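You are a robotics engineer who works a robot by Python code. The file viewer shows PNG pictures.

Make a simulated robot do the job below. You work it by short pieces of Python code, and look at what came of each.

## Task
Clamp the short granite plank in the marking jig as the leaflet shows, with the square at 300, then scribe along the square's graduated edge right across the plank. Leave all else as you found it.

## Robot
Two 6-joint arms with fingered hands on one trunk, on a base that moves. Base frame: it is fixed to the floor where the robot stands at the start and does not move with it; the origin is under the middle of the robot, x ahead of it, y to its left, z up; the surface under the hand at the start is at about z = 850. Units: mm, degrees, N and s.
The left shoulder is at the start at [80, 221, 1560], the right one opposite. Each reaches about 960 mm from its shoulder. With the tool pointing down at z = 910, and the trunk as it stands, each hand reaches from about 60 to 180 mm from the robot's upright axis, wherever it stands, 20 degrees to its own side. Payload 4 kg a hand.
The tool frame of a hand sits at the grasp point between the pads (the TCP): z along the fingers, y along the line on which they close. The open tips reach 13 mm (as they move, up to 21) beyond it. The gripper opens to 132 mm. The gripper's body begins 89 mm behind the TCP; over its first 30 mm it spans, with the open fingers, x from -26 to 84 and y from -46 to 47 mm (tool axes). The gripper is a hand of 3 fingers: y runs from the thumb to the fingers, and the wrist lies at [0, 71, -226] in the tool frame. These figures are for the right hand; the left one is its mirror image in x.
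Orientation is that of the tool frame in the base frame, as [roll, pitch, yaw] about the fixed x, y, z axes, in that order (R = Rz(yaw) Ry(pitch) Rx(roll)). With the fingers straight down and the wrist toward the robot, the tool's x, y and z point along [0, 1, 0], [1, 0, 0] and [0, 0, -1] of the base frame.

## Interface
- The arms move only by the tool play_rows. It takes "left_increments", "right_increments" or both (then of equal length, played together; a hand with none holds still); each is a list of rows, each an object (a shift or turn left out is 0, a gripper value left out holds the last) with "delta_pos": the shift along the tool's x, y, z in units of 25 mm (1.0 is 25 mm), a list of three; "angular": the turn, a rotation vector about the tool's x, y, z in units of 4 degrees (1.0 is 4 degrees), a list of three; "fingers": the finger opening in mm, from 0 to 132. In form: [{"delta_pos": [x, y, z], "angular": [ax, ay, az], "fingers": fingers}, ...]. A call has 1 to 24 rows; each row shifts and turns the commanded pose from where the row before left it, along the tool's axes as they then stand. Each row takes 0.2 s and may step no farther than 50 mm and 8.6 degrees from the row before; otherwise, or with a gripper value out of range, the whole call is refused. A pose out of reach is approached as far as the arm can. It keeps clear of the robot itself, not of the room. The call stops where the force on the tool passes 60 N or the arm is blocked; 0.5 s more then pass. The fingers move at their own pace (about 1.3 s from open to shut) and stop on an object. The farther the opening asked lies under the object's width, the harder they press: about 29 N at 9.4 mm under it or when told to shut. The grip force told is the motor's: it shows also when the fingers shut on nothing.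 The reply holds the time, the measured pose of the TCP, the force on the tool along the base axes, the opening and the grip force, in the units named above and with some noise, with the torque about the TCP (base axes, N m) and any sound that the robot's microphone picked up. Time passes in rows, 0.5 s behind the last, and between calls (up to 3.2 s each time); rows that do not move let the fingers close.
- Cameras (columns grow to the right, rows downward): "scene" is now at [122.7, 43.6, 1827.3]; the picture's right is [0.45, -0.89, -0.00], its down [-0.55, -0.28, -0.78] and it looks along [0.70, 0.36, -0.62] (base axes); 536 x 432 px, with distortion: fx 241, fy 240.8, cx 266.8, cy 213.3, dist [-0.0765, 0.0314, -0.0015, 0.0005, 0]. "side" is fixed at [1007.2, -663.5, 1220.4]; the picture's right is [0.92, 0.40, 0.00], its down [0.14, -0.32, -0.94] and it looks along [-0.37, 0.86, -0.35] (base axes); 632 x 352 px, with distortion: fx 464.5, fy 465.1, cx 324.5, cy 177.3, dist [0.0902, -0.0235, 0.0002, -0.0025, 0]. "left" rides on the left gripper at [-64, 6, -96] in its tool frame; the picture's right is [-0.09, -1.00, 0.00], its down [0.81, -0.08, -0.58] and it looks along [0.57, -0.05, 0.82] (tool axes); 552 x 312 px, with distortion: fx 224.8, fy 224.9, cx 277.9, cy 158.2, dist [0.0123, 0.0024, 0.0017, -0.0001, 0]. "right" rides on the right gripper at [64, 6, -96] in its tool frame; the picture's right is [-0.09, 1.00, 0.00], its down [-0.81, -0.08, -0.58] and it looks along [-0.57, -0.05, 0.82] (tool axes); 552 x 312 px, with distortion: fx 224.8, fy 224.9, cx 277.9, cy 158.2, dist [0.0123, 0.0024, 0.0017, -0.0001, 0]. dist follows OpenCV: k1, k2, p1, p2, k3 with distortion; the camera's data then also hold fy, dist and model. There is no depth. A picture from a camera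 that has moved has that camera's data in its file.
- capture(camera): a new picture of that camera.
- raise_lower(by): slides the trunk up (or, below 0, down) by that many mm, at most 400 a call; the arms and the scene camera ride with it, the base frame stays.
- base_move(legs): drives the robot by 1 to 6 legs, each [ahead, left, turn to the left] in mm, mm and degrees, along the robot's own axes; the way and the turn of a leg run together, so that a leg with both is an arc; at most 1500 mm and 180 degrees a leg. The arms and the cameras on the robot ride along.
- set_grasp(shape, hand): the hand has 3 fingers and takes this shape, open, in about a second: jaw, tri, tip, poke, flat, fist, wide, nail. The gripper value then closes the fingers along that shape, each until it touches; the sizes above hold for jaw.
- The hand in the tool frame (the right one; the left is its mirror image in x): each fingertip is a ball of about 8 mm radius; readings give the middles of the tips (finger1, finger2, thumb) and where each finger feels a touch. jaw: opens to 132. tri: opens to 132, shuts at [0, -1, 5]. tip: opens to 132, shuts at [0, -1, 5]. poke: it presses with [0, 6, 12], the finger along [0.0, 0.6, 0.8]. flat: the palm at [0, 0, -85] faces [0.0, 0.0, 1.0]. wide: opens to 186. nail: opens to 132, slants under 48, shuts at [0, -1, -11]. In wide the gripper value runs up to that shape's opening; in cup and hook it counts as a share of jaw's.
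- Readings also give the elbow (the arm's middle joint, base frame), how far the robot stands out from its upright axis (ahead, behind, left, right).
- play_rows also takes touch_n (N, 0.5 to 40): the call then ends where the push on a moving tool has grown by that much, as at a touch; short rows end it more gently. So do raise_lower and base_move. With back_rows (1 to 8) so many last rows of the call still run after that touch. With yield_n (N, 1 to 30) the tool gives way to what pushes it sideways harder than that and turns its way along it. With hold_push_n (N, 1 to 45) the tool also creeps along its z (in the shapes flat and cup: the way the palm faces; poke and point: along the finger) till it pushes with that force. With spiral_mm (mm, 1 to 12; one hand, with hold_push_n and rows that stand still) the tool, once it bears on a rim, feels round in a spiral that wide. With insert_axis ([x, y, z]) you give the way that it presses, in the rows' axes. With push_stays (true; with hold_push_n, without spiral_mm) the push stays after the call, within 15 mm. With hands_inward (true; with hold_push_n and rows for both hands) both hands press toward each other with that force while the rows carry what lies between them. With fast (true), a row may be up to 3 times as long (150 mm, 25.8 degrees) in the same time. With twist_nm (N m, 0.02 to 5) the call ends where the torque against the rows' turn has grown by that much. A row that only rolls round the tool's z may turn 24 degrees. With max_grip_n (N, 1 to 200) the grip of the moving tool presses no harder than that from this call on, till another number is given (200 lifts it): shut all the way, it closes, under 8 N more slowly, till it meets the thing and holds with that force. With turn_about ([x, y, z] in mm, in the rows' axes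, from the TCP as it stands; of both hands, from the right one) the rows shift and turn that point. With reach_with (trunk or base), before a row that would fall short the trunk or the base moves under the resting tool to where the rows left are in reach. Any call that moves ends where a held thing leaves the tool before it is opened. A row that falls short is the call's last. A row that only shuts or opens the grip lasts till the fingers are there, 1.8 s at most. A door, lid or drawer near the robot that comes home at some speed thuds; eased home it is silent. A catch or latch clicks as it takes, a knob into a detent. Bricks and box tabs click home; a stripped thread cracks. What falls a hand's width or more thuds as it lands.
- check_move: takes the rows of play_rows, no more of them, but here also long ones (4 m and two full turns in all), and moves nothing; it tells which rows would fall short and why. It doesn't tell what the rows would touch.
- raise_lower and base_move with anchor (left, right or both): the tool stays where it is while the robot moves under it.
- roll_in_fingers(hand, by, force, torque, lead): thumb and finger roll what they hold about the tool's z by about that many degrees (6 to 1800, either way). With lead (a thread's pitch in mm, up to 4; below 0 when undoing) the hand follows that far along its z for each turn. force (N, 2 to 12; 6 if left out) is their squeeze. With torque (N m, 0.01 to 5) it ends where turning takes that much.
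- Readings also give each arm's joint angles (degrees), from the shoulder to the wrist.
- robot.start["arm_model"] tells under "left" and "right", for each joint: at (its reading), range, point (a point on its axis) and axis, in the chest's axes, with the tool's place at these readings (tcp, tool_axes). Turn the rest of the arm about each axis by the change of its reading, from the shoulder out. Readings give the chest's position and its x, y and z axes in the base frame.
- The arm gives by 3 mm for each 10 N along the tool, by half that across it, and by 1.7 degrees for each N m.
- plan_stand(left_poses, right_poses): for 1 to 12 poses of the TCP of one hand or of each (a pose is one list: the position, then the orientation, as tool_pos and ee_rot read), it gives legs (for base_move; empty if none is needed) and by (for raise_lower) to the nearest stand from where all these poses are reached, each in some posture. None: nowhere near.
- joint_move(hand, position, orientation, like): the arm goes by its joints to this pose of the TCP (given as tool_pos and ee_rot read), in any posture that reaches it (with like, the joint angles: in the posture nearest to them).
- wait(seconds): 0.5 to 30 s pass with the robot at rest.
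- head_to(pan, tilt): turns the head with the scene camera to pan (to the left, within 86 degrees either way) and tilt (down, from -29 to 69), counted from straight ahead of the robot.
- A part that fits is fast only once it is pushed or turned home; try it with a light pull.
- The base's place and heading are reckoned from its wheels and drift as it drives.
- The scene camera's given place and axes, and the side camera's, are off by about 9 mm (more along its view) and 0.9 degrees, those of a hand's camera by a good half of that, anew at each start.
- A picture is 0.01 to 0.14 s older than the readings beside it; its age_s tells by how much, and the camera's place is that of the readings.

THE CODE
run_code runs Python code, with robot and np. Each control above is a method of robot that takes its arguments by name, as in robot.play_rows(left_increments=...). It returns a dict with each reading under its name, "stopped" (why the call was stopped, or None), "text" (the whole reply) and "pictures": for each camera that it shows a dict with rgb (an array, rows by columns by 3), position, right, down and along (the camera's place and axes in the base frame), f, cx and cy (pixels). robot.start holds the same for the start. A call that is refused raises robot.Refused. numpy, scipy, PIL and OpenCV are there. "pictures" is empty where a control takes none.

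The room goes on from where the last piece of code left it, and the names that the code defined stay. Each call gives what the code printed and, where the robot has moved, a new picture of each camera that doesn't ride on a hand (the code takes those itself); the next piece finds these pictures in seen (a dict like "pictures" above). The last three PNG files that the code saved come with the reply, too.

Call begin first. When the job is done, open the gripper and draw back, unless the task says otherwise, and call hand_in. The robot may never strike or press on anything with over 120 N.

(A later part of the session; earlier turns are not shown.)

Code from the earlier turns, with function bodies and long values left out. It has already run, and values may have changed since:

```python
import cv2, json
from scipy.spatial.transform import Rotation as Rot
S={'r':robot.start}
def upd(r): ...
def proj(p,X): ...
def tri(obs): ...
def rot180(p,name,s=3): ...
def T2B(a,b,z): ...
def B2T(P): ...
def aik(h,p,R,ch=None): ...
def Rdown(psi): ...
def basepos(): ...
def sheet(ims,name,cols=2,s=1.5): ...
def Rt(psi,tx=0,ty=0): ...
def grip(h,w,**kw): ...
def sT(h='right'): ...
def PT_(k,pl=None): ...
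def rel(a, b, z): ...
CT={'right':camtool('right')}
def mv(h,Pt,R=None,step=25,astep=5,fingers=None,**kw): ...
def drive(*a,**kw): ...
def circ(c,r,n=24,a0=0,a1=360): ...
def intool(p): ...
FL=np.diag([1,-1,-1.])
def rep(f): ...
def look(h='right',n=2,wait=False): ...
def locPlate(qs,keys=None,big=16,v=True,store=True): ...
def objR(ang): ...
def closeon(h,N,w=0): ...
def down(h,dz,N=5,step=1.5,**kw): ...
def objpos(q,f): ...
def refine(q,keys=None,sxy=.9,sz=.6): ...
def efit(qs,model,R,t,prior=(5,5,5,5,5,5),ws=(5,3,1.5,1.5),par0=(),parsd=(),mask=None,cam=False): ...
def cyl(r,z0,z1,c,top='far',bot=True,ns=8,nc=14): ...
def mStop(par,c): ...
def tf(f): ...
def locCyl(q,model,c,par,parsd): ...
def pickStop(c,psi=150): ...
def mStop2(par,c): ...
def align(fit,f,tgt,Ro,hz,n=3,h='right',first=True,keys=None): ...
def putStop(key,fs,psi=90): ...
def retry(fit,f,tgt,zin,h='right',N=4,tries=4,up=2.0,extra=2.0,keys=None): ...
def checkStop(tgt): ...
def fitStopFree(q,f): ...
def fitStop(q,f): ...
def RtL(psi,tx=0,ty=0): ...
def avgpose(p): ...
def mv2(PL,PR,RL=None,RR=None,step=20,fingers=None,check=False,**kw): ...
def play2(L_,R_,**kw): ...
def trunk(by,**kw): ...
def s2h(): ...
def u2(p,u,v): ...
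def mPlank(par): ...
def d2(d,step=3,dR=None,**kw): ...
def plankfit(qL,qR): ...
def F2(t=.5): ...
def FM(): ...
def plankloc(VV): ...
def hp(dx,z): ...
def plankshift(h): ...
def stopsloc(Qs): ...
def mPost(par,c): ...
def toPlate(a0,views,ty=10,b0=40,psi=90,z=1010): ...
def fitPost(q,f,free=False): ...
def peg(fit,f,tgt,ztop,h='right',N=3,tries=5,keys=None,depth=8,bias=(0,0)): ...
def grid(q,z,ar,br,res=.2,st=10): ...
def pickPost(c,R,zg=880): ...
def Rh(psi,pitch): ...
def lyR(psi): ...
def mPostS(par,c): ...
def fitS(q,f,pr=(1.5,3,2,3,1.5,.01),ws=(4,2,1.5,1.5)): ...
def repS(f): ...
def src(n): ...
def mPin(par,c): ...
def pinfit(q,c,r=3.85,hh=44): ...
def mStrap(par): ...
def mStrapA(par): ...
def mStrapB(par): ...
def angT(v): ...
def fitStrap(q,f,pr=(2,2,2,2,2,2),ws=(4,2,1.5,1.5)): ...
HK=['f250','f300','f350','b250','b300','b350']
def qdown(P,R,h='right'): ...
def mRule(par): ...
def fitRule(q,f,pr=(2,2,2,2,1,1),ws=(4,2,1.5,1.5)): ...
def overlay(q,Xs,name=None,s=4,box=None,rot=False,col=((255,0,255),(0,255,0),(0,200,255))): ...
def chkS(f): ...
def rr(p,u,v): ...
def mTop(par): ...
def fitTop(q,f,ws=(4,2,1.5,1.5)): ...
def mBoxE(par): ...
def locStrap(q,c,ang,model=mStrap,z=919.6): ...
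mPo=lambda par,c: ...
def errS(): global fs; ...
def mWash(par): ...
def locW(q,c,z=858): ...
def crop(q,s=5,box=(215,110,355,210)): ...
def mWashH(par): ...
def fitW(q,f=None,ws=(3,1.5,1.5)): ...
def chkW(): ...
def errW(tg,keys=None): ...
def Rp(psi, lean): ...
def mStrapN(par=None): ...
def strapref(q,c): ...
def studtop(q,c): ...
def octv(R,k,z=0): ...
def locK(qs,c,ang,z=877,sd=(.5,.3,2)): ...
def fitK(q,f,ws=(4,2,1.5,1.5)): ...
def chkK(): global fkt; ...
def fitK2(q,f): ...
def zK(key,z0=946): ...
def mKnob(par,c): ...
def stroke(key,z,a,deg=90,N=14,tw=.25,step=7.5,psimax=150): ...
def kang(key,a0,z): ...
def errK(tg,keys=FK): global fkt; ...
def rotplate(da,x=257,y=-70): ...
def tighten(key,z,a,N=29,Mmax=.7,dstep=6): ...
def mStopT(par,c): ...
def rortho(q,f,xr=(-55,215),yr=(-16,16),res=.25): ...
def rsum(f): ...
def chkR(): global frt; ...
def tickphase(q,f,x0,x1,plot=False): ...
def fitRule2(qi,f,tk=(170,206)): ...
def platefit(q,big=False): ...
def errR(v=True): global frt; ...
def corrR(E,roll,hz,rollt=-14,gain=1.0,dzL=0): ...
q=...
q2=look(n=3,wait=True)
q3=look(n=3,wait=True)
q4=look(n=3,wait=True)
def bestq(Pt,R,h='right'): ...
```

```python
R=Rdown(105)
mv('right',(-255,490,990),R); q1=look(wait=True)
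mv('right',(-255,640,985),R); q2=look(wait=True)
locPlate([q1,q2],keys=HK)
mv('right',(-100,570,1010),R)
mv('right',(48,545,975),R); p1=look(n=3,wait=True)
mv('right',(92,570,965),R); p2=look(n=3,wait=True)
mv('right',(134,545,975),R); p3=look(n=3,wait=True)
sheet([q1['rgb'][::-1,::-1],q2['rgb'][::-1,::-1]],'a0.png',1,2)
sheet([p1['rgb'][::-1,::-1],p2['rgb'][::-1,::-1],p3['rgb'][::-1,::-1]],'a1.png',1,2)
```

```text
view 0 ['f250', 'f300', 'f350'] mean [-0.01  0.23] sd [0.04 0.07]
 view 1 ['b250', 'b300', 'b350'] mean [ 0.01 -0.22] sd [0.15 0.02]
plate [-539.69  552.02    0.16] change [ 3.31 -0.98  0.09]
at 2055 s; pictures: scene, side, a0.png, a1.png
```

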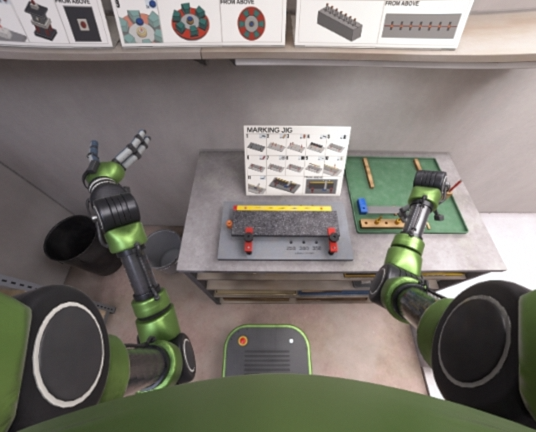

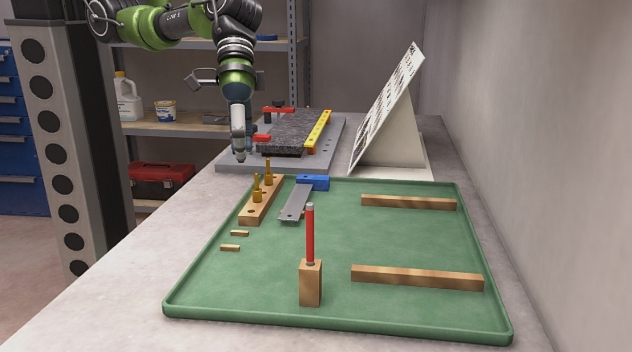

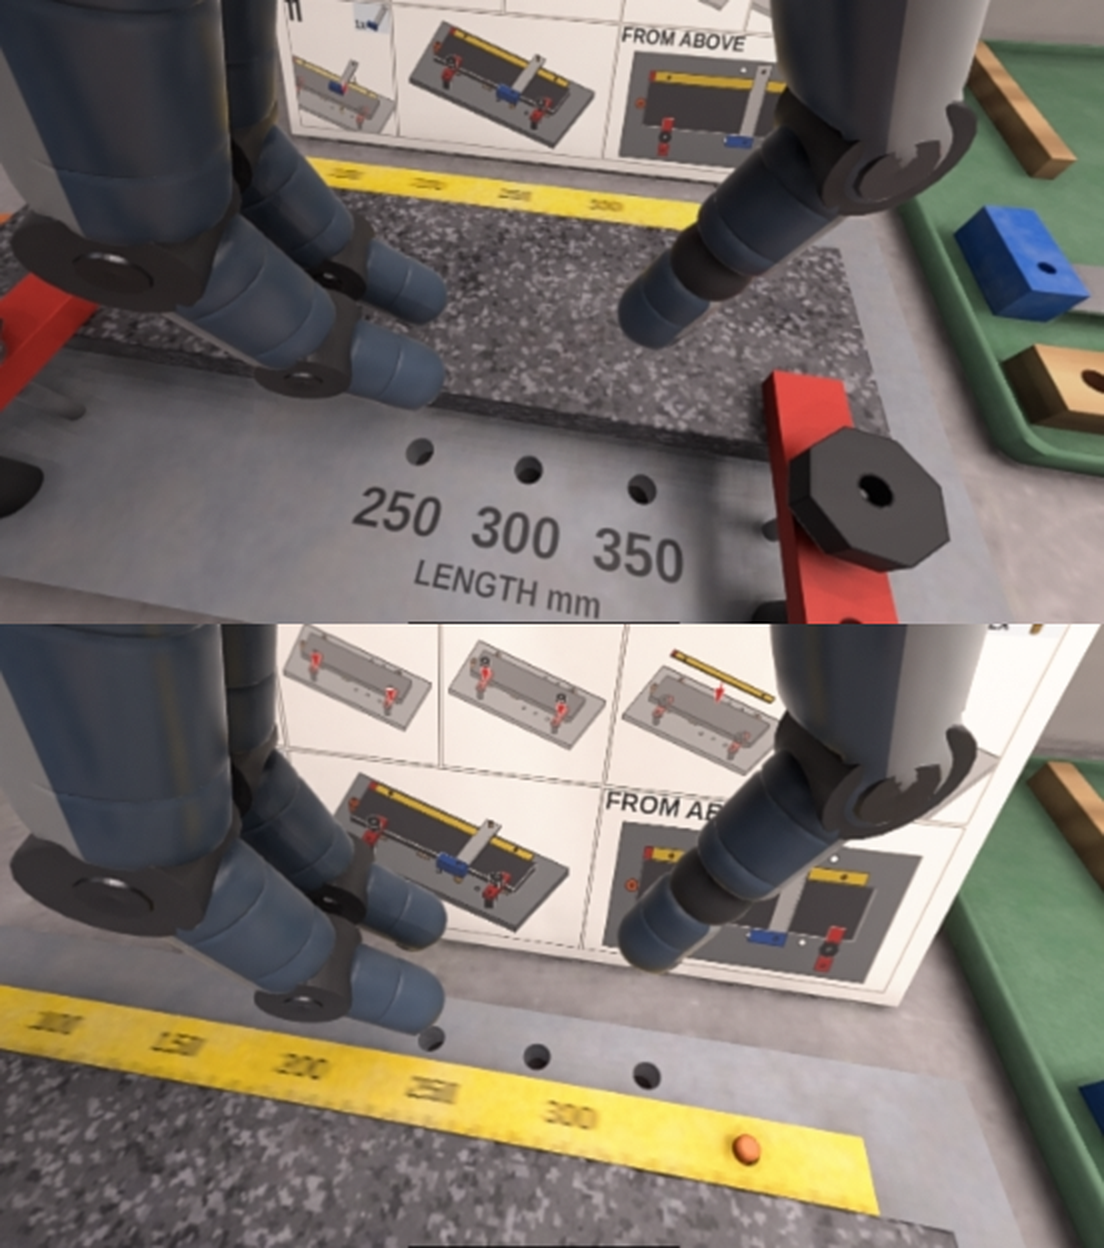

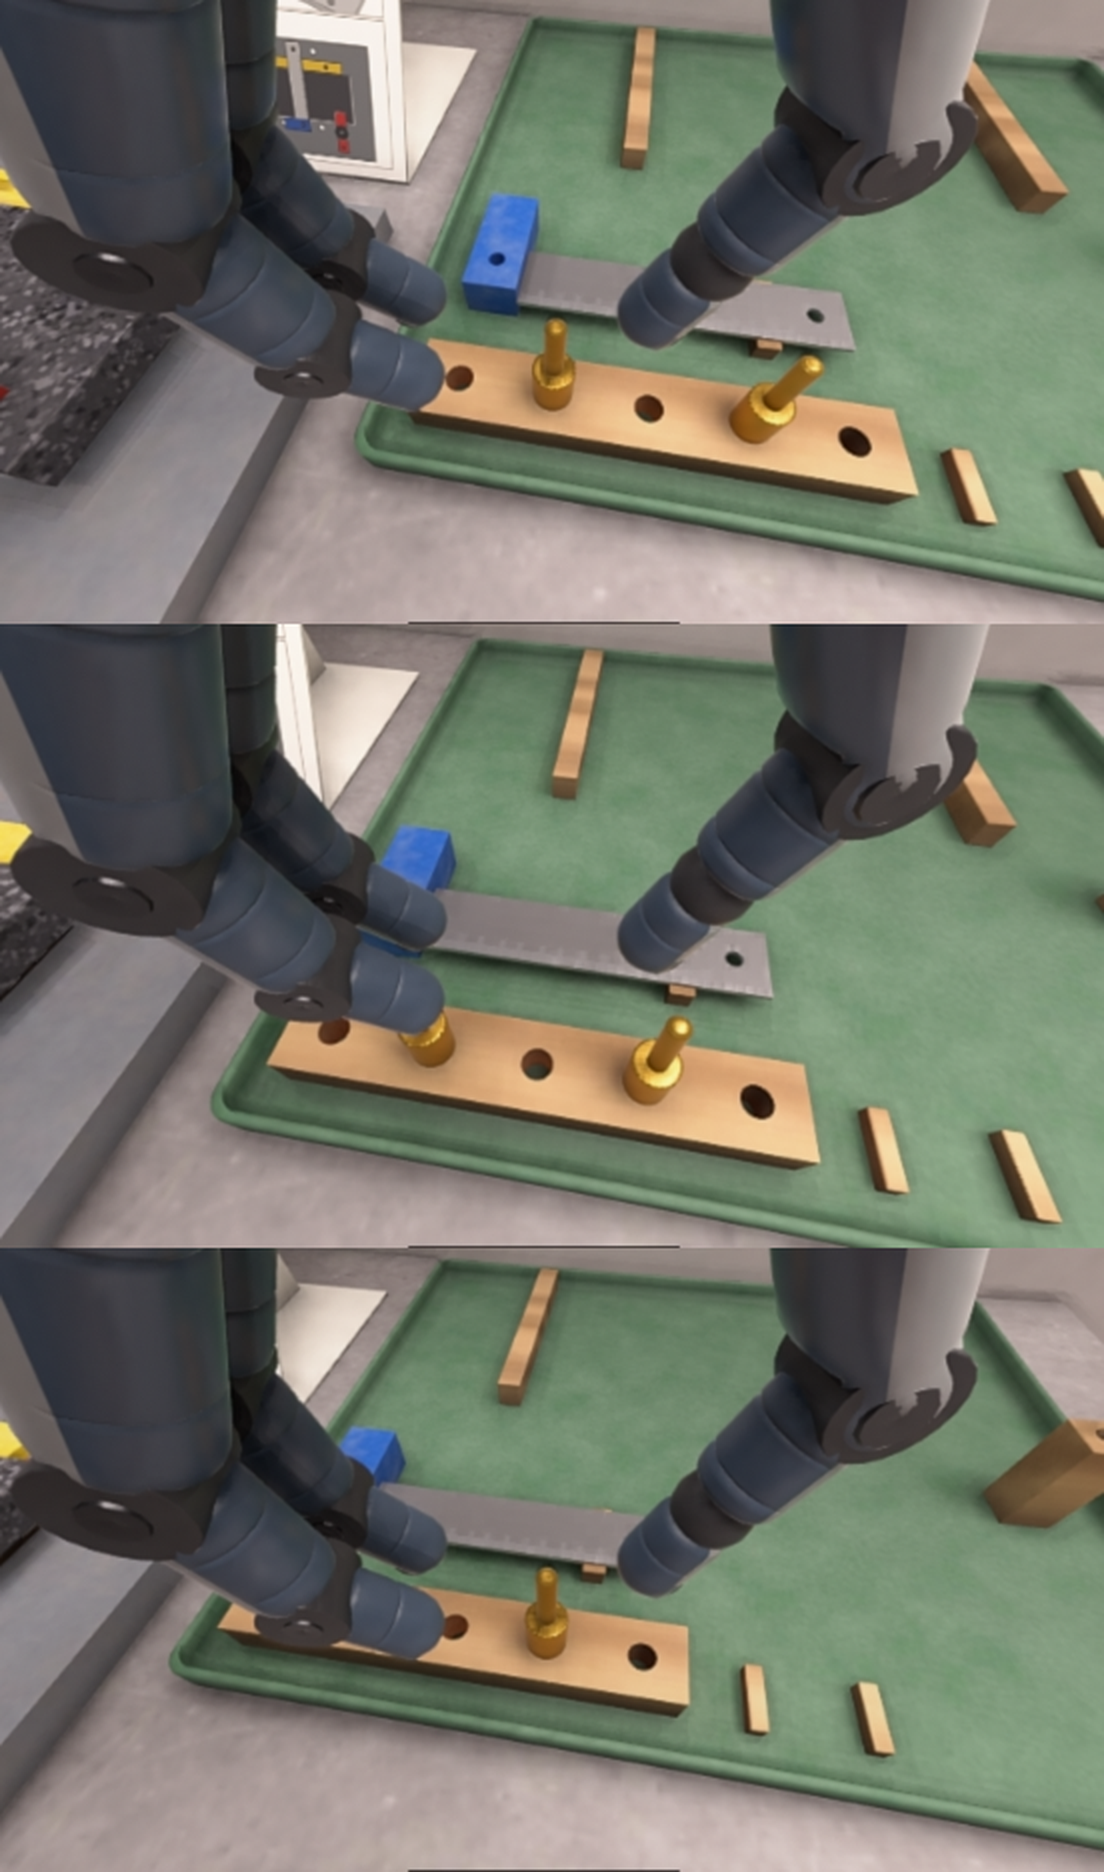

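```python
def mBr(par,c):
    rb,hb,rt,ht=par[:4]
    a=np.degrees(np.arctan2(c[1],c[0])); d=np.hypot(c[0],c[1]); h=np.degrees(np.arccos(min(rb/d,.99)))
    E=cyl(rb,0,hb,c,None,True,ns=10,nc=14)
    E+=[circ((0,0,hb),rb,12,a-h+5,a+h-5),circ((0,0,hb),rb,5,a+h+5,a+140),circ((0,0,hb),rb,5,a-140,a-h-5)]
    E+=cyl(rt,hb+1,ht-2.5,c,None,False,ns=14)
    E+=[circ((0,0,ht),rt-1.0,7,a+130,a+230)]
    return E
c0=tri([p1,p2,p3],[rr(p1,810,363),rr(p2,680,1026-624),rr(p3,547,1575-1248)]) if False else None
```

```text
at 2055 s; pictures: none, as the robot has not moved
```

```python
X,e=tri([rr(p1,812,363),rr(p2,680,1026-624),rr(p3,547,1574-1248)]); print(B2T(X),e)
c=B2T(X); c[2]=874.3
f=efit([p1,p2,p3],mBr,objR(0),T2B(*c),prior=(3,3,1,1,1,.01),par0=(8.5,22,3.8,55),parsd=(1,4,1,4),cam=True,ws=(5,3,2,1.5,1.5))
print(tf(f),f['par'],f['x'],f['med'],f['inl'],f['sd'])
ims=[]
for p,X in zip([p1,p2,p3],f['Xs']):
    u,v=proj(p,T2B(c[0],c[1],900))[0].astype(int); ims.append(overlay(p,X,s=8,box=(u-32,v-35,u+32,v+35),rot=True))
sheet(ims,'a0.png',3,1)
```

```text
[135.77 569.95 929.98] [0.23981404201524803, 0.3695787171410497, 0.28052789414678764]
[135.66 569.24 875.62] [ 8.78 23.42  3.66 54.76] [-0.11 -0.71  1.32  0.1  -0.2   0.  ] 0.23918805784673725 0.7380073800738007 [0.05 0.08 0.21 0.14 0.09 0.01 0.03 0.22 0.03 0.29]
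at 2055 s; pictures: a0.png
```

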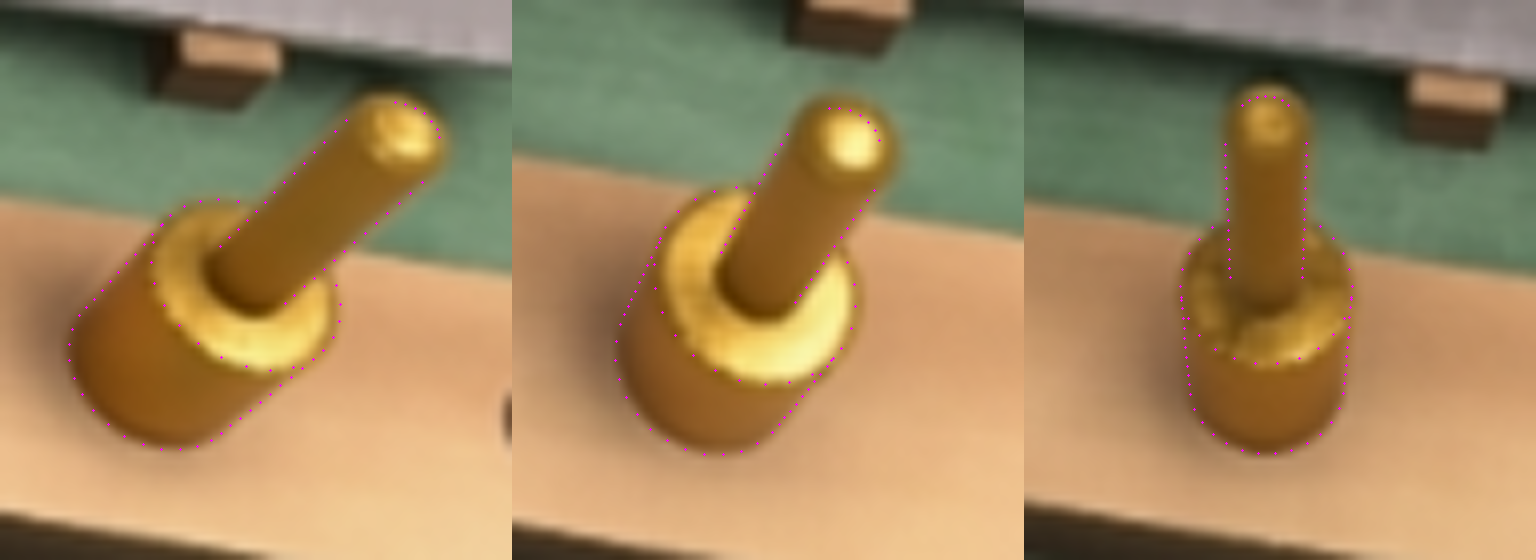

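```python
def mBr(par,c,spig=False):
    rb,hb,rt,ht=par[:4]
    a=np.degrees(np.arctan2(c[1],c[0])); d=np.hypot(c[0],c[1]); h=np.degrees(np.arccos(min(rb/d,.99)))
    E=cyl(rb,0,hb,c,None,True,ns=10,nc=14)
    E+=[circ((0,0,hb),rb,12,a-h+5,a+h-5),circ((0,0,hb),rb,5,a+h+5,a+135),circ((0,0,hb),rb,5,a-135,a-h-5)]
    E+=cyl(rt,hb+1,ht-3,c,None,False,ns=14)
    return E
BP=(8.9,24.3,3.8,56)
def locBr(q,c):
    f=efit(q,mBr,objR(0),T2B(c[0],c[1],874.8),prior=(3,3,.3,.5,.5,.01),ws=(5,3,1.5,1.5),par0=BP,parsd=(.1,.3,.1,.01),cam=True)
    print('pin',tf(f),f['par'],f['x'][3:],round(f['med'],2),round(f['inl'],2)); return f
R=Rdown(105); c=np.array([135.7,569.3,874.8]); OFF=np.array([6,-.5,0.])
grip('right',24)
P=c-B2T(R@OFF); mv('right',(P[0],P[1],955),R); q=look(n=3,wait=True); f=locBr(q,c); c=tf(f)
top=B2T(f['t']+f['R']@[0,0,48]); P=top-B2T(R@OFF)
mv('right',(P[0],P[1],940),R); r=mv('right',(P[0],P[1],927),step=3,touch_n=3); print(sT())
q=look(n=3,wait=True); f=locBr(q,c); top=f['t']+f['R']@[0,0,48]; print('in tool',q['tR'].T@(top-q['tp']))
overlay(q,f['X'],'a0.png',s=6,box=(200,60,350,220),rot=True); print(S['r']['right_fingertips'])
```

```text
pin [135.41 569.41 874.73] [ 8.79 24.23  3.77 56.  ] [-0.26 -0.31  0.  ] 0.23 0.62
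right T[133.33 573.34 925.9 ] psi 105.1 tilt [0.04 0.22] F[-0.25 -0.13  0.3 ] M[ 0.01 -0.02  0.01] w 23.9 gf 0.2 stop None []
pin [135.19 568.12 874.64] [ 8.78 23.98  3.66 56.  ] [ 0.06 -0.09 -0.  ] 0.27 0.7
in tool [ 6.15 -0.43  3.48]
[[11.8, 20.3, 4.4], [-12.1, 19.9, 4.7], [-0.5, -21.5, 3.9]]
at 2061 s; pictures: scene, side, a0.png
```

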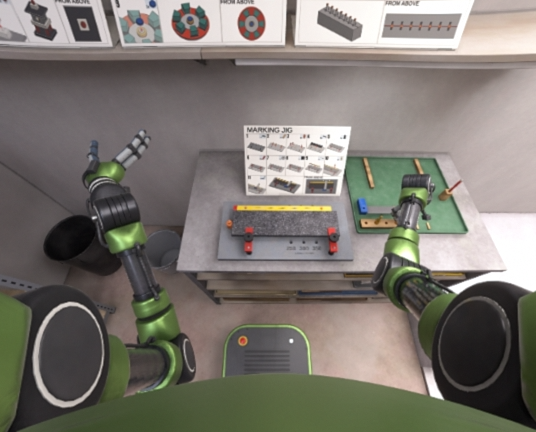

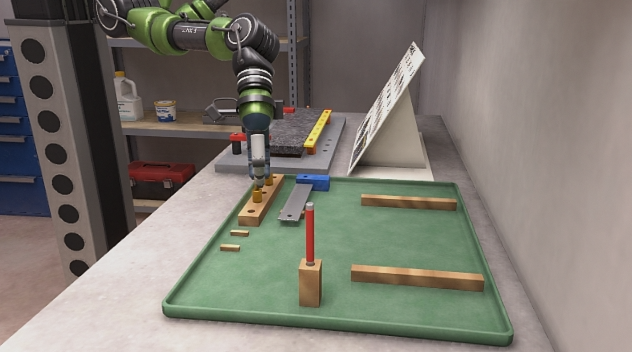

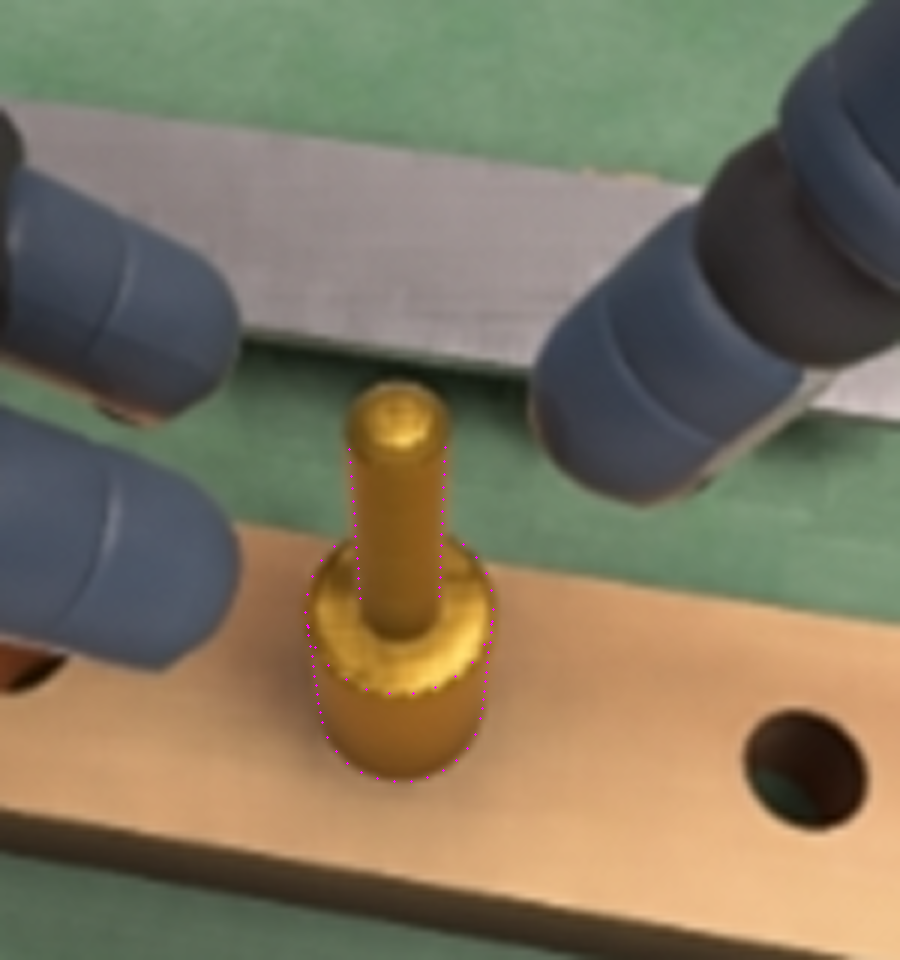

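```python
grip('right',10); closeon('right',7); print(S['r']['right_fingertips'])
def fitBr(q,f,pr=(1,1,1,3,3,.01),model=None,par=None):
    return efit(intool(q),model or mBr,f['R'],f['t'],prior=pr,ws=(4,2,1.5,1.5),par0=par or BP,parsd=(.05,.1,.05,.01),cam=True)
q=look(n=3); fb=dict(R=FL.copy(),t=q['tR'].T@(f['t']-q['tp'])); print(fb['t']); fb=fitBr(q,fb); rep(fb)
i1=overlay(intool(q),fb['X'],s=5,box=(200,60,350,220),rot=True)
r=down('right',-8,N=4,step=1.5); print(sT()); upd(robot.wait(seconds=3)); print(sT()); print(S['r']['right_fingertips'])
q=look(n=3); fb=fitBr(q,fb); rep(fb)
i2=overlay(intool(q),fb['X'],s=5,box=(200,60,350,220),rot=True); sheet([i1,i2],'a0.png',2,1)
```

```text
right T[132.92 573.36 926.3 ] psi 105.1 tilt [0.04 0.22] F[-0.27 -0.08 -0.05] M[ 0.01  0.02 -0.03] w 0.0 gf 6.8 stop None ['right_touch: [[7.6, 5.0, 4.3], -, [3.1, -2.2, 4.0]]']
[[12.1, 8.2, 6.2], [-11.8, 3.0, 3.0], [0.2, -8.1, 4.2]]
[ 6.3  -0.92 51.93]
t [ 5.88 -0.99 50.45] rpy [ 2.62 -0.79 -0.02] par [ 8.93 24.3   3.84 56.  ] med 0.22 inl 0.77 n 64 sd [0.25 0.05 0.71 0.1  0.25 0.01]
right T[132.8  574.02 935.  ] psi 105.1 tilt [0.04 0.22] F[-0.78  1.59 -1.6 ] M[-0.01  0.04  0.  ] w 0.0 gf 7.2 stop None ['right_touch: [[8.2, 5.0, 5.3], -, [2.6, -1.7, 4.4]]']
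right T[132.73 574.15 935.3 ] psi 105.1 tilt [0.04 0.22] F[ 0.1  -0.19 -0.69] M[-0.02  0.02  0.04] w 0.0 gf 6.5 stop None ['right_touch: [[7.7, 4.3, 5.7], -, [3.4, -2.1, 3.7]]']
[[12.1, 8.2, 6.2], [-11.8, 3.0, 3.0], [-0.4, -7.9, 4.1]]
t [ 6.8  -1.44 51.81] rpy [2.97 1.85 0.11] par [ 8.84 24.3   3.85 56.  ] med 0.26 inl 0.64 n 67 sd [0.25 0.05 0.63 0.1  0.35 0.01]
at 2070 s; pictures: scene, side, a0.png
```

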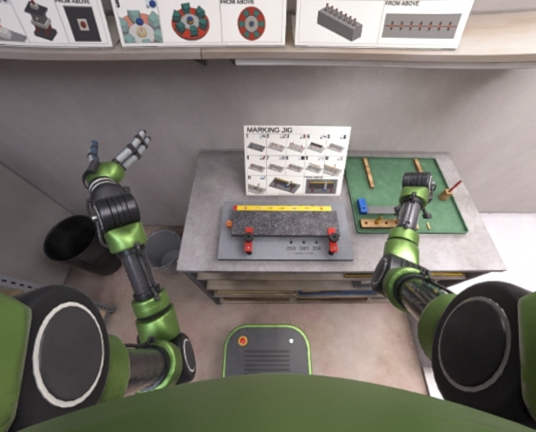

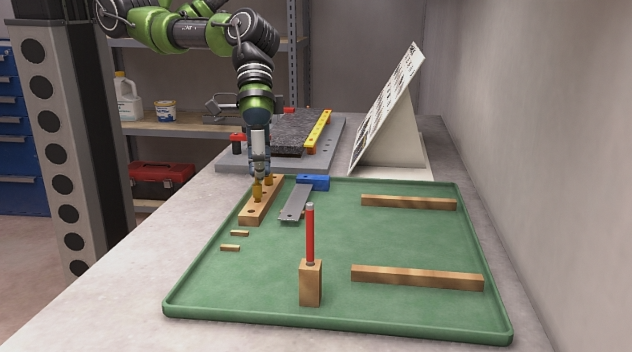

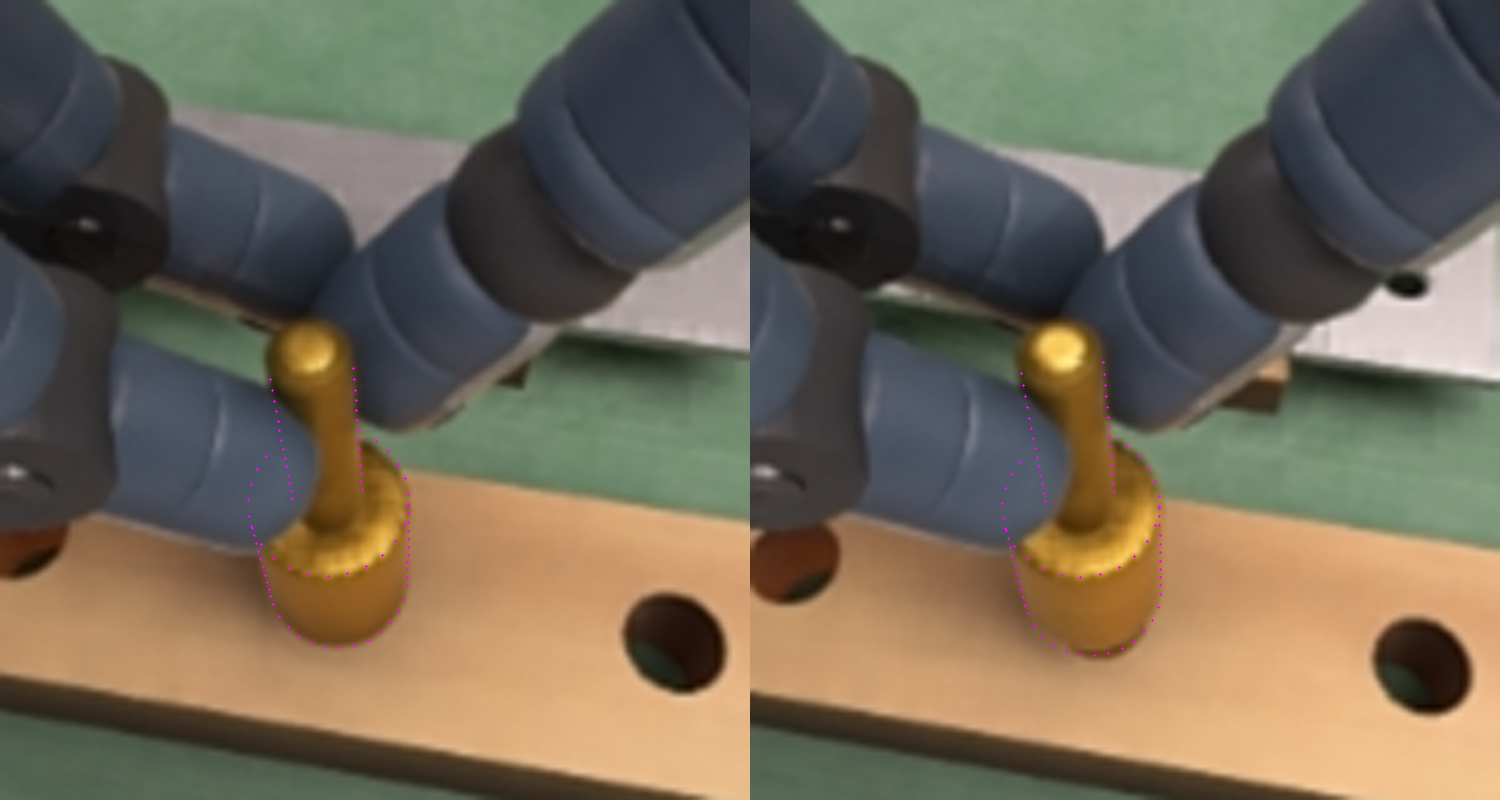

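```python
r=down('right',-14,N=4,step=1.5); print(sT())
r=down('right',-8,N=0,step=2); upd(robot.wait(seconds=2)); print(sT()); print(S['r']['right_fingertips'])
q=look(n=3); q_a=q
i1=overlay(intool(q),fb['X'],s=6,box=(220,60,330,200),rot=True)
s=robot.capture(camera='side')['pictures']['side']
i2=cv2.resize(s['rgb'][145:215,230:285],(660,840),interpolation=cv2.INTER_CUBIC)
sheet([i1,i2],'a0.png',2,1)
```

```text
right T[133.61 573.57 948.4 ] psi 105.1 tilt [0.04 0.22] F[ 0.07 -0.12 -1.6 ] M[ 0.01 -0.01  0.01] w 0.0 gf 7.2 stop None ['right_touch: [[7.5, 3.6, 5.4], -, [3.5, -2.5, 4.1]]']
right T[132.7  573.32 955.  ] psi 105.1 tilt [0.04 0.22] F[ 0.01  0.07 -0.94] M[-0.04  0.01  0.04] w 0.0 gf 6.8 stop None ['right_touch: [[8.3, 4.0, 5.1], -, [4.1, -3.9, 4.0]]']
[[11.9, 7.9, 5.1], [-11.8, 3.0, 3.0], [-0.4, -7.9, 4.1]]
at 2075 s; pictures: scene, side, a0.png
```

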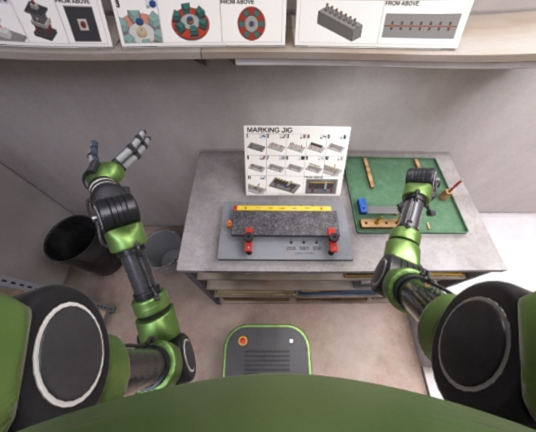

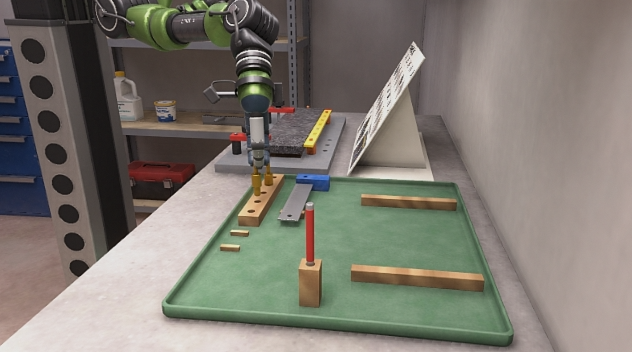

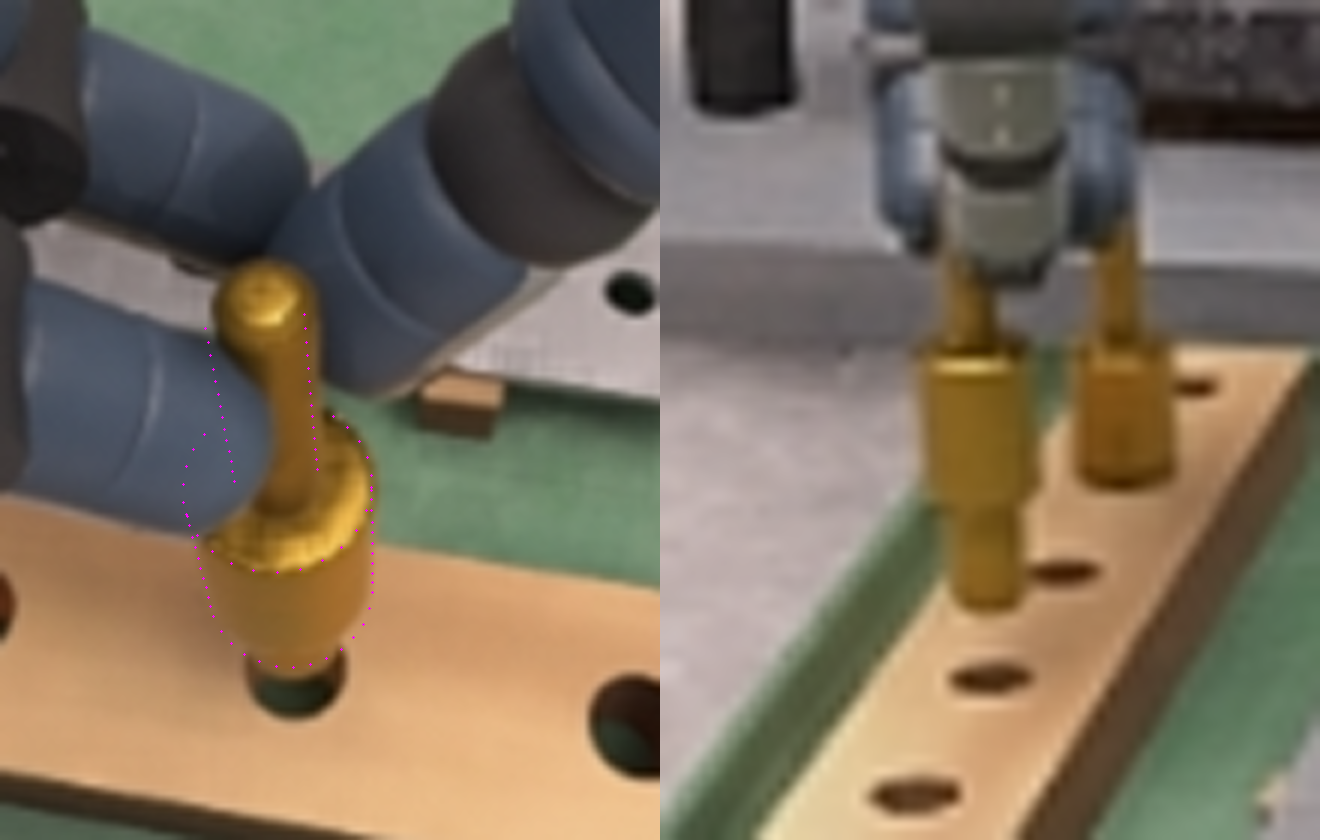

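```python
def mBr2(par,c):
    rb,hb,rt,ht,rs,hs=par
    a=np.degrees(np.arctan2(c[1],c[0])); d=np.hypot(c[0],c[1]); h=np.degrees(np.arccos(min(rb/d,.99)))
    E=cyl(rb,0.5,hb-.5,c,None,False,ns=12)
    E+=[circ((0,0,0),rb,6,a-h+5,a-45),circ((0,0,0),rb,6,a+45,a+h-5)]
    E+=[circ((0,0,hb),rb,12,a-h+5,a+h-5),circ((0,0,hb),rb,5,a+h+5,a+135),circ((0,0,hb),rb,5,a-135,a-h-5)]
    E+=cyl(rt,hb+1,ht-2,c,None,False,ns=14)
    E+=[circ((0,0,ht-1.3),rt-.1,10,a+100,a+260)]
    E+=[circ((0,0,-hs),rs,14,a-75,a+75)]
    return E
BP2=(8.9,24.3,3.85,56,5.6,15.5)
def hsvmask(q,e):
    # keep edge points that have brass on at least one side and are not next to finger 1
    u,v=e[:,0],e[:,1]; c=proj(CT['right'],np.array([[12,8.2,5.5]]))[0]
    return ~((np.hypot(u-c[0],v-c[1])<18)|((u>c[0])&(np.abs(v-c[1])<22)))
def fitBr(q,f,pr=(1.5,1.5,.4,3,3,.01),sd=(.05,.1,.05,.2,.05,.1)):
    return efit(intool(q),mBr2,f['R'],f['t'],prior=pr,ws=(4,2,1.5,1.5),par0=BP2,parsd=sd,cam=True,mask=hsvmask)
down('right',-60,N=0,step=6)
mv('right',(-40,600,1015),step=10); print(sT())
tgt=PT_('b300'); P=tgt-B2T(R@fb['t'])
mv('right',(P[0],P[1],1005),step=10); print(sT())
mv('right',(P[0],P[1],P[2]+40),step=8); print(sT())
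q=look(n=3,wait=True); fb['t'][2]=52.; fb=fitBr(q,fb,sd=(.1,.3,.1,1,.3,1)); rep(fb)
overlay(intool(q),fb['X'],'a0.png',s=7,box=(200,60,350,200),rot=True)
```

```text
right T[ -42.35  598.89 1014.7 ] psi 104.7 tilt [ 0.05 -0.19] F[-0.04 -0.82 -0.3 ] M[0.   0.01 0.01] w 0.0 gf 6.7 stop None ['right_touch: [[7.6, 3.6, 4.9], -, [3.8, -2.6, 4.1]]']
right T[-259.02  654.   1005.3 ] psi 104.6 tilt [ 0.15 -0.17] F[-0.32 -0.01 -0.2 ] M[-0.01  0.    0.02] w 0.0 gf 7.1 stop None ['right_touch: [[7.5, 4.0, 5.1], -, [4.1, -3.2, 3.8]]']
right T[-262.1   656.99  963.3 ] psi 104.6 tilt [ 0.15 -0.17] F[-0.12 -1.11 -0.7 ] M[-0.   -0.01 -0.01] w 0.0 gf 6.8 stop None ['right_touch: [[7.8, 4.4, 5.1], -, [3.7, -2.6, 4.1]]']
t [ 5.45 -1.2  51.96] rpy [ 1.65 -0.28  0.02] par [ 8.86 24.15  3.98 56.54  5.92 16.68] med 0.14 inl 0.86 n 86 sd [0.21 0.04 0.38 0.06 0.32 0.01]
at 2090 s; pictures: scene, side, a0.png
```

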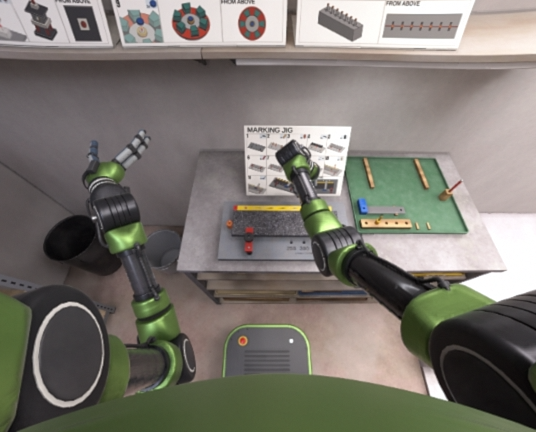

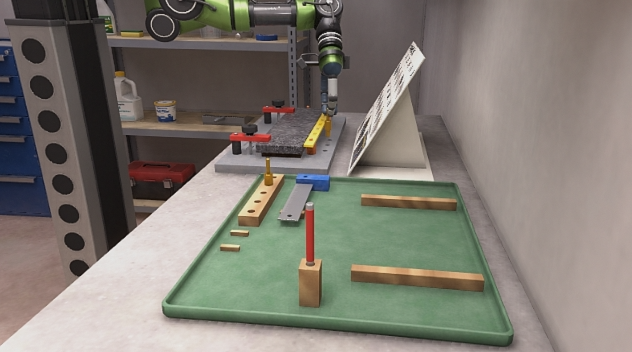

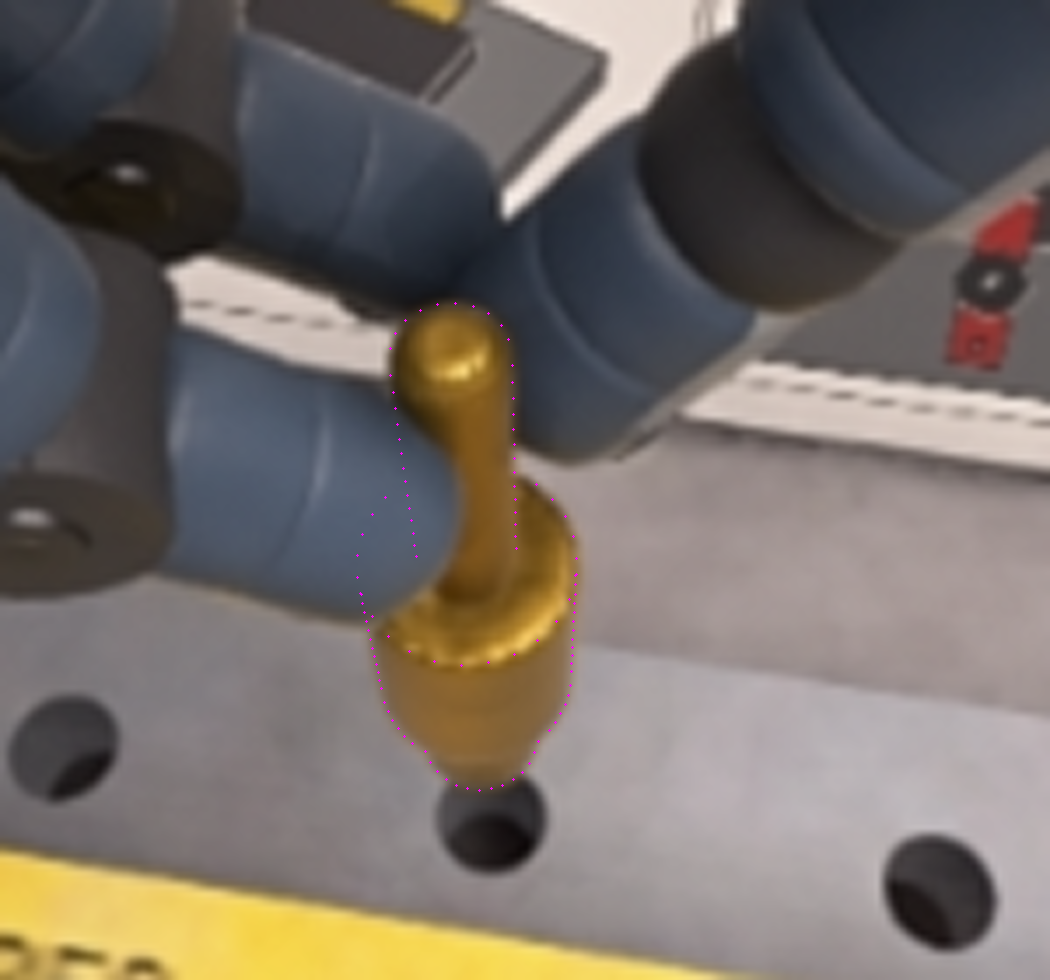

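```python
BP2=tuple(fb['par']); Ro=objR(105-180); BK=['b250','b350']
fb,q=align(fitBr,fb,tgt,Ro,20,n=4,keys=BK); rep(fb)
q=look(n=3); fb=fitBr(q,fb); qq,ks=refine(q,BK); e=objpos(qq,fb)-tgt; print(e,ks)
i1=overlay(qq,[fb['X']@qq['tR'].T+qq['tp'],np.array([T2B(*p) for p in circ(tgt,6.05,30)[0]])],s=7,box=(220,60,330,190),rot=True)
r=down('right',12,N=2.5,step=1); print(sT())
q=look(n=3,wait=True); fb=fitBr(q,fb); rep(fb); qq,ks=refine(q,BK); e=objpos(qq,fb)-tgt; print(e,ks)
i2=overlay(qq,[fb['X']@qq['tR'].T+qq['tp'],np.array([T2B(*p) for p in circ(tgt,6.05,30)[0]])],s=7,box=(220,60,330,190),rot=True)
sheet([i1,i2],'a0.png',2,1)
```

```text
err [-0.19 -0.47 19.26] ang [-1.72 -0.82  0.12] ['b250', 'b350']
  err [ 0.31 -1.   20.45] ang [-0.99 -0.27  0.13] ['b250', 'b350']
  err [ 0.23 -0.59 18.95] ang [-0.76 -0.36  0.12] ['b250', 'b350']
  err [ 0.13 -0.82 19.46] ang [-1.19 -0.46 -0.31] ['b250', 'b350']
t [ 8.86 -1.96 53.44] rpy [2.45 4.89 0.2 ] par [ 8.79 24.19  4.   56.38  5.95 16.7 ] med 0.19 inl 0.63 n 79 sd [0.17 0.04 0.35 0.07 0.2  0.01]
[ 0.17 -0.45 18.82] ['b250', 'b350']
right T[-259.13  655.39  939.  ] psi 105.3 tilt [-3.47  4.03] F[ 0.03 -0.95  0.7 ] M[-0.01 -0.01  0.03] w 0.0 gf 6.7 stop stopped in row 9 (right hand): the force on the tool changed by as much as was asked; the commanded pose now lies on the row's line, as far along as the tool got ['right_touch: [[7.9, 3.2, 4.8], -, [4.3, -3.0, 3.9]]', "stopped in row 9 (right hand): the force on the tool changed by as much as was asked; the commanded pose now lies on the row's line, as far along as the tool got"]
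t [ 8.32 -1.95 54.03] rpy [2.32 4.97 0.21] par [ 8.81 24.2   4.05 56.4   5.94 16.69] med 0.24 inl 0.62 n 82 sd [0.19 0.05 0.35 0.07 0.2  0.01]
[-0.46  0.87 13.58] ['b250', 'b350']
at 2096 s; pictures: scene, side, a0.png
```

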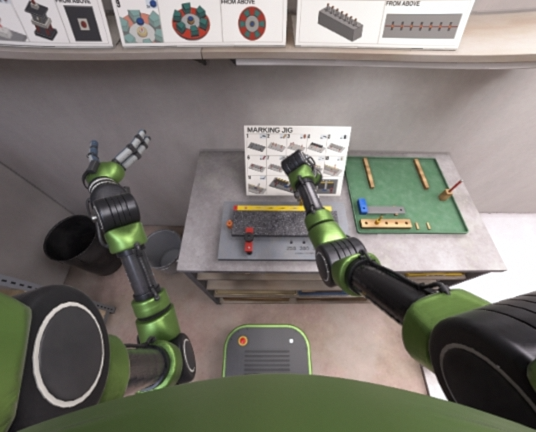

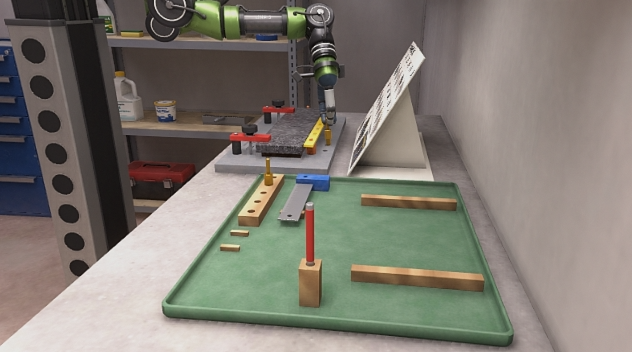

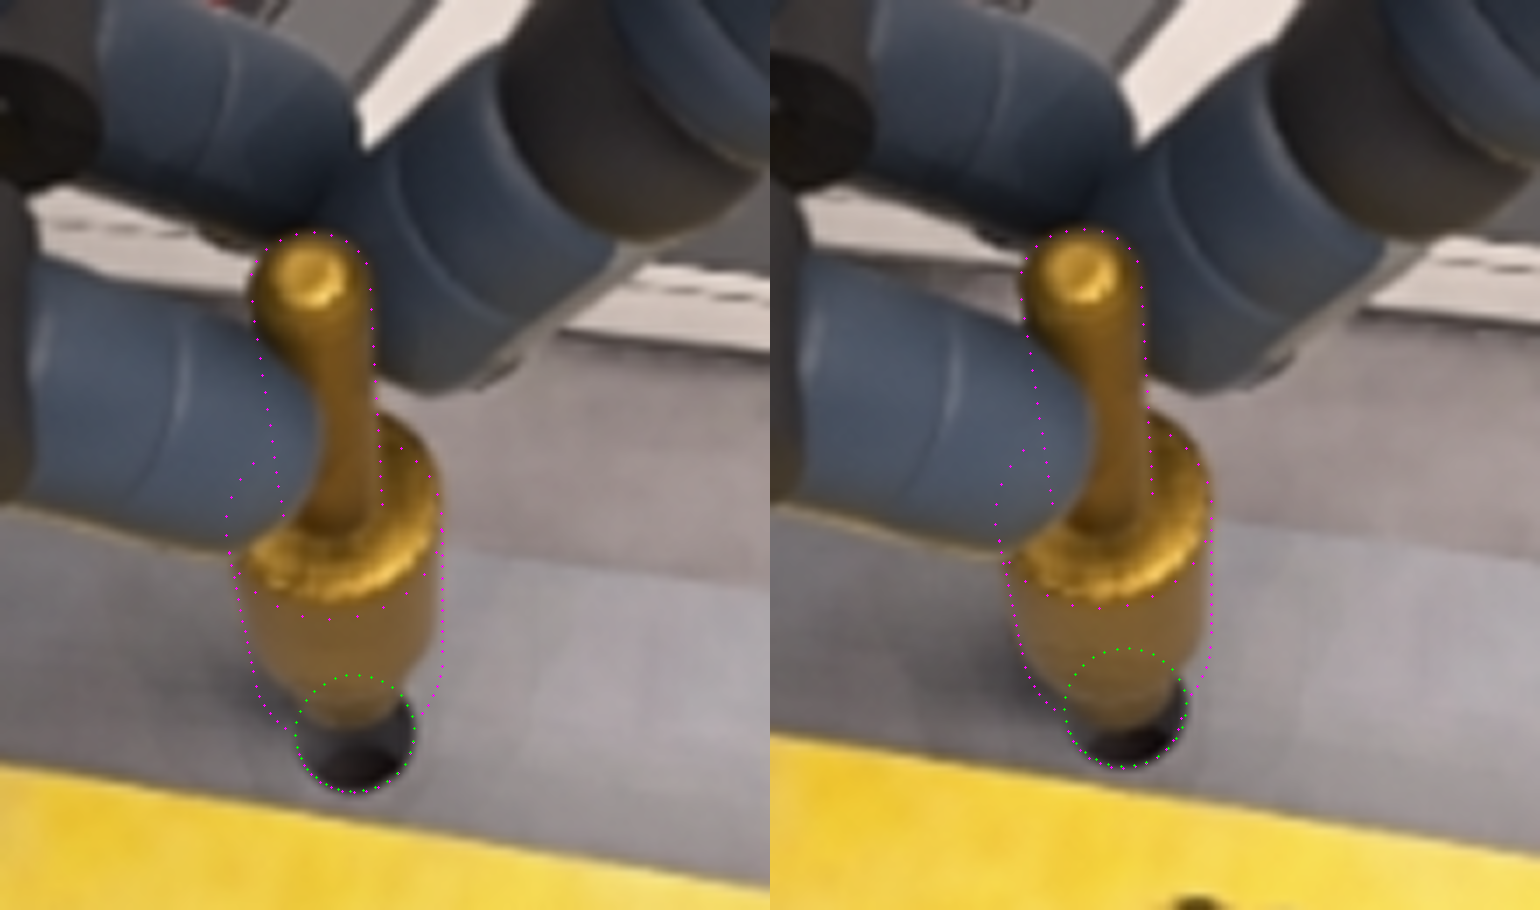

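```python
down('right',-7,N=0,step=1.5)
def brass(q):
    t=intool(q); a=q['rgb'].astype(np.float32); m=np.clip((a[...,0]-a[...,2])/(a[...,0]+a[...,2]+20)*400+60,0,255).astype(np.uint8); t['rgb']=np.dstack([m]*3); return t
def mBr3(par,c):
    E=mBr2(par,c); return E[:4]+E[5:]
fb0=dict(R=Rot.from_euler('xyz',[1.65,-.28,0],degrees=True).as_matrix()@FL,t=np.array([5.45,-1.2,51.96]))
def fitBr(q,f,pr=(1.5,1.5,.2,3,3,.01),sd=(.1,.1,.05,.2,.1,.1)):
    g=efit(brass(q),mBr3,f['R'],f['t'],prior=pr,ws=(4,2,1.5,1.5),par0=BP2,parsd=sd,cam=True,mask=hsvmask); return g
q=look(n=3,wait=True); fb=fitBr(q,fb0); rep(fb); print(sT())
sheet([overlay(intool(q),fb['X'],s=7,box=(220,60,330,190),rot=True),overlay(brass(q),fb['X'],s=7,box=(220,60,330,190),rot=True)],'a0.png',2,1)
```

```text
t [ 6.1  -1.89 52.01] rpy [2.12 0.03 0.01] par [ 8.66 24.12  3.98 56.6   5.84 16.67] med 0.23 inl 0.79 n 75 sd [0.12 0.04 0.2  0.07 0.21 0.01]
right T[-259.91  654.89  948.3 ] psi 105.3 tilt [-3.47  4.03] F[ 0.1  -0.26 -1.48] M[ 0.02 -0.05  0.01] w 0.0 gf 7.4 stop None ['right_touch: [[7.3, 2.8, 4.8], -, [4.3, -2.8, 4.1]]']
at 2098 s; pictures: scene, side, a0.png
```

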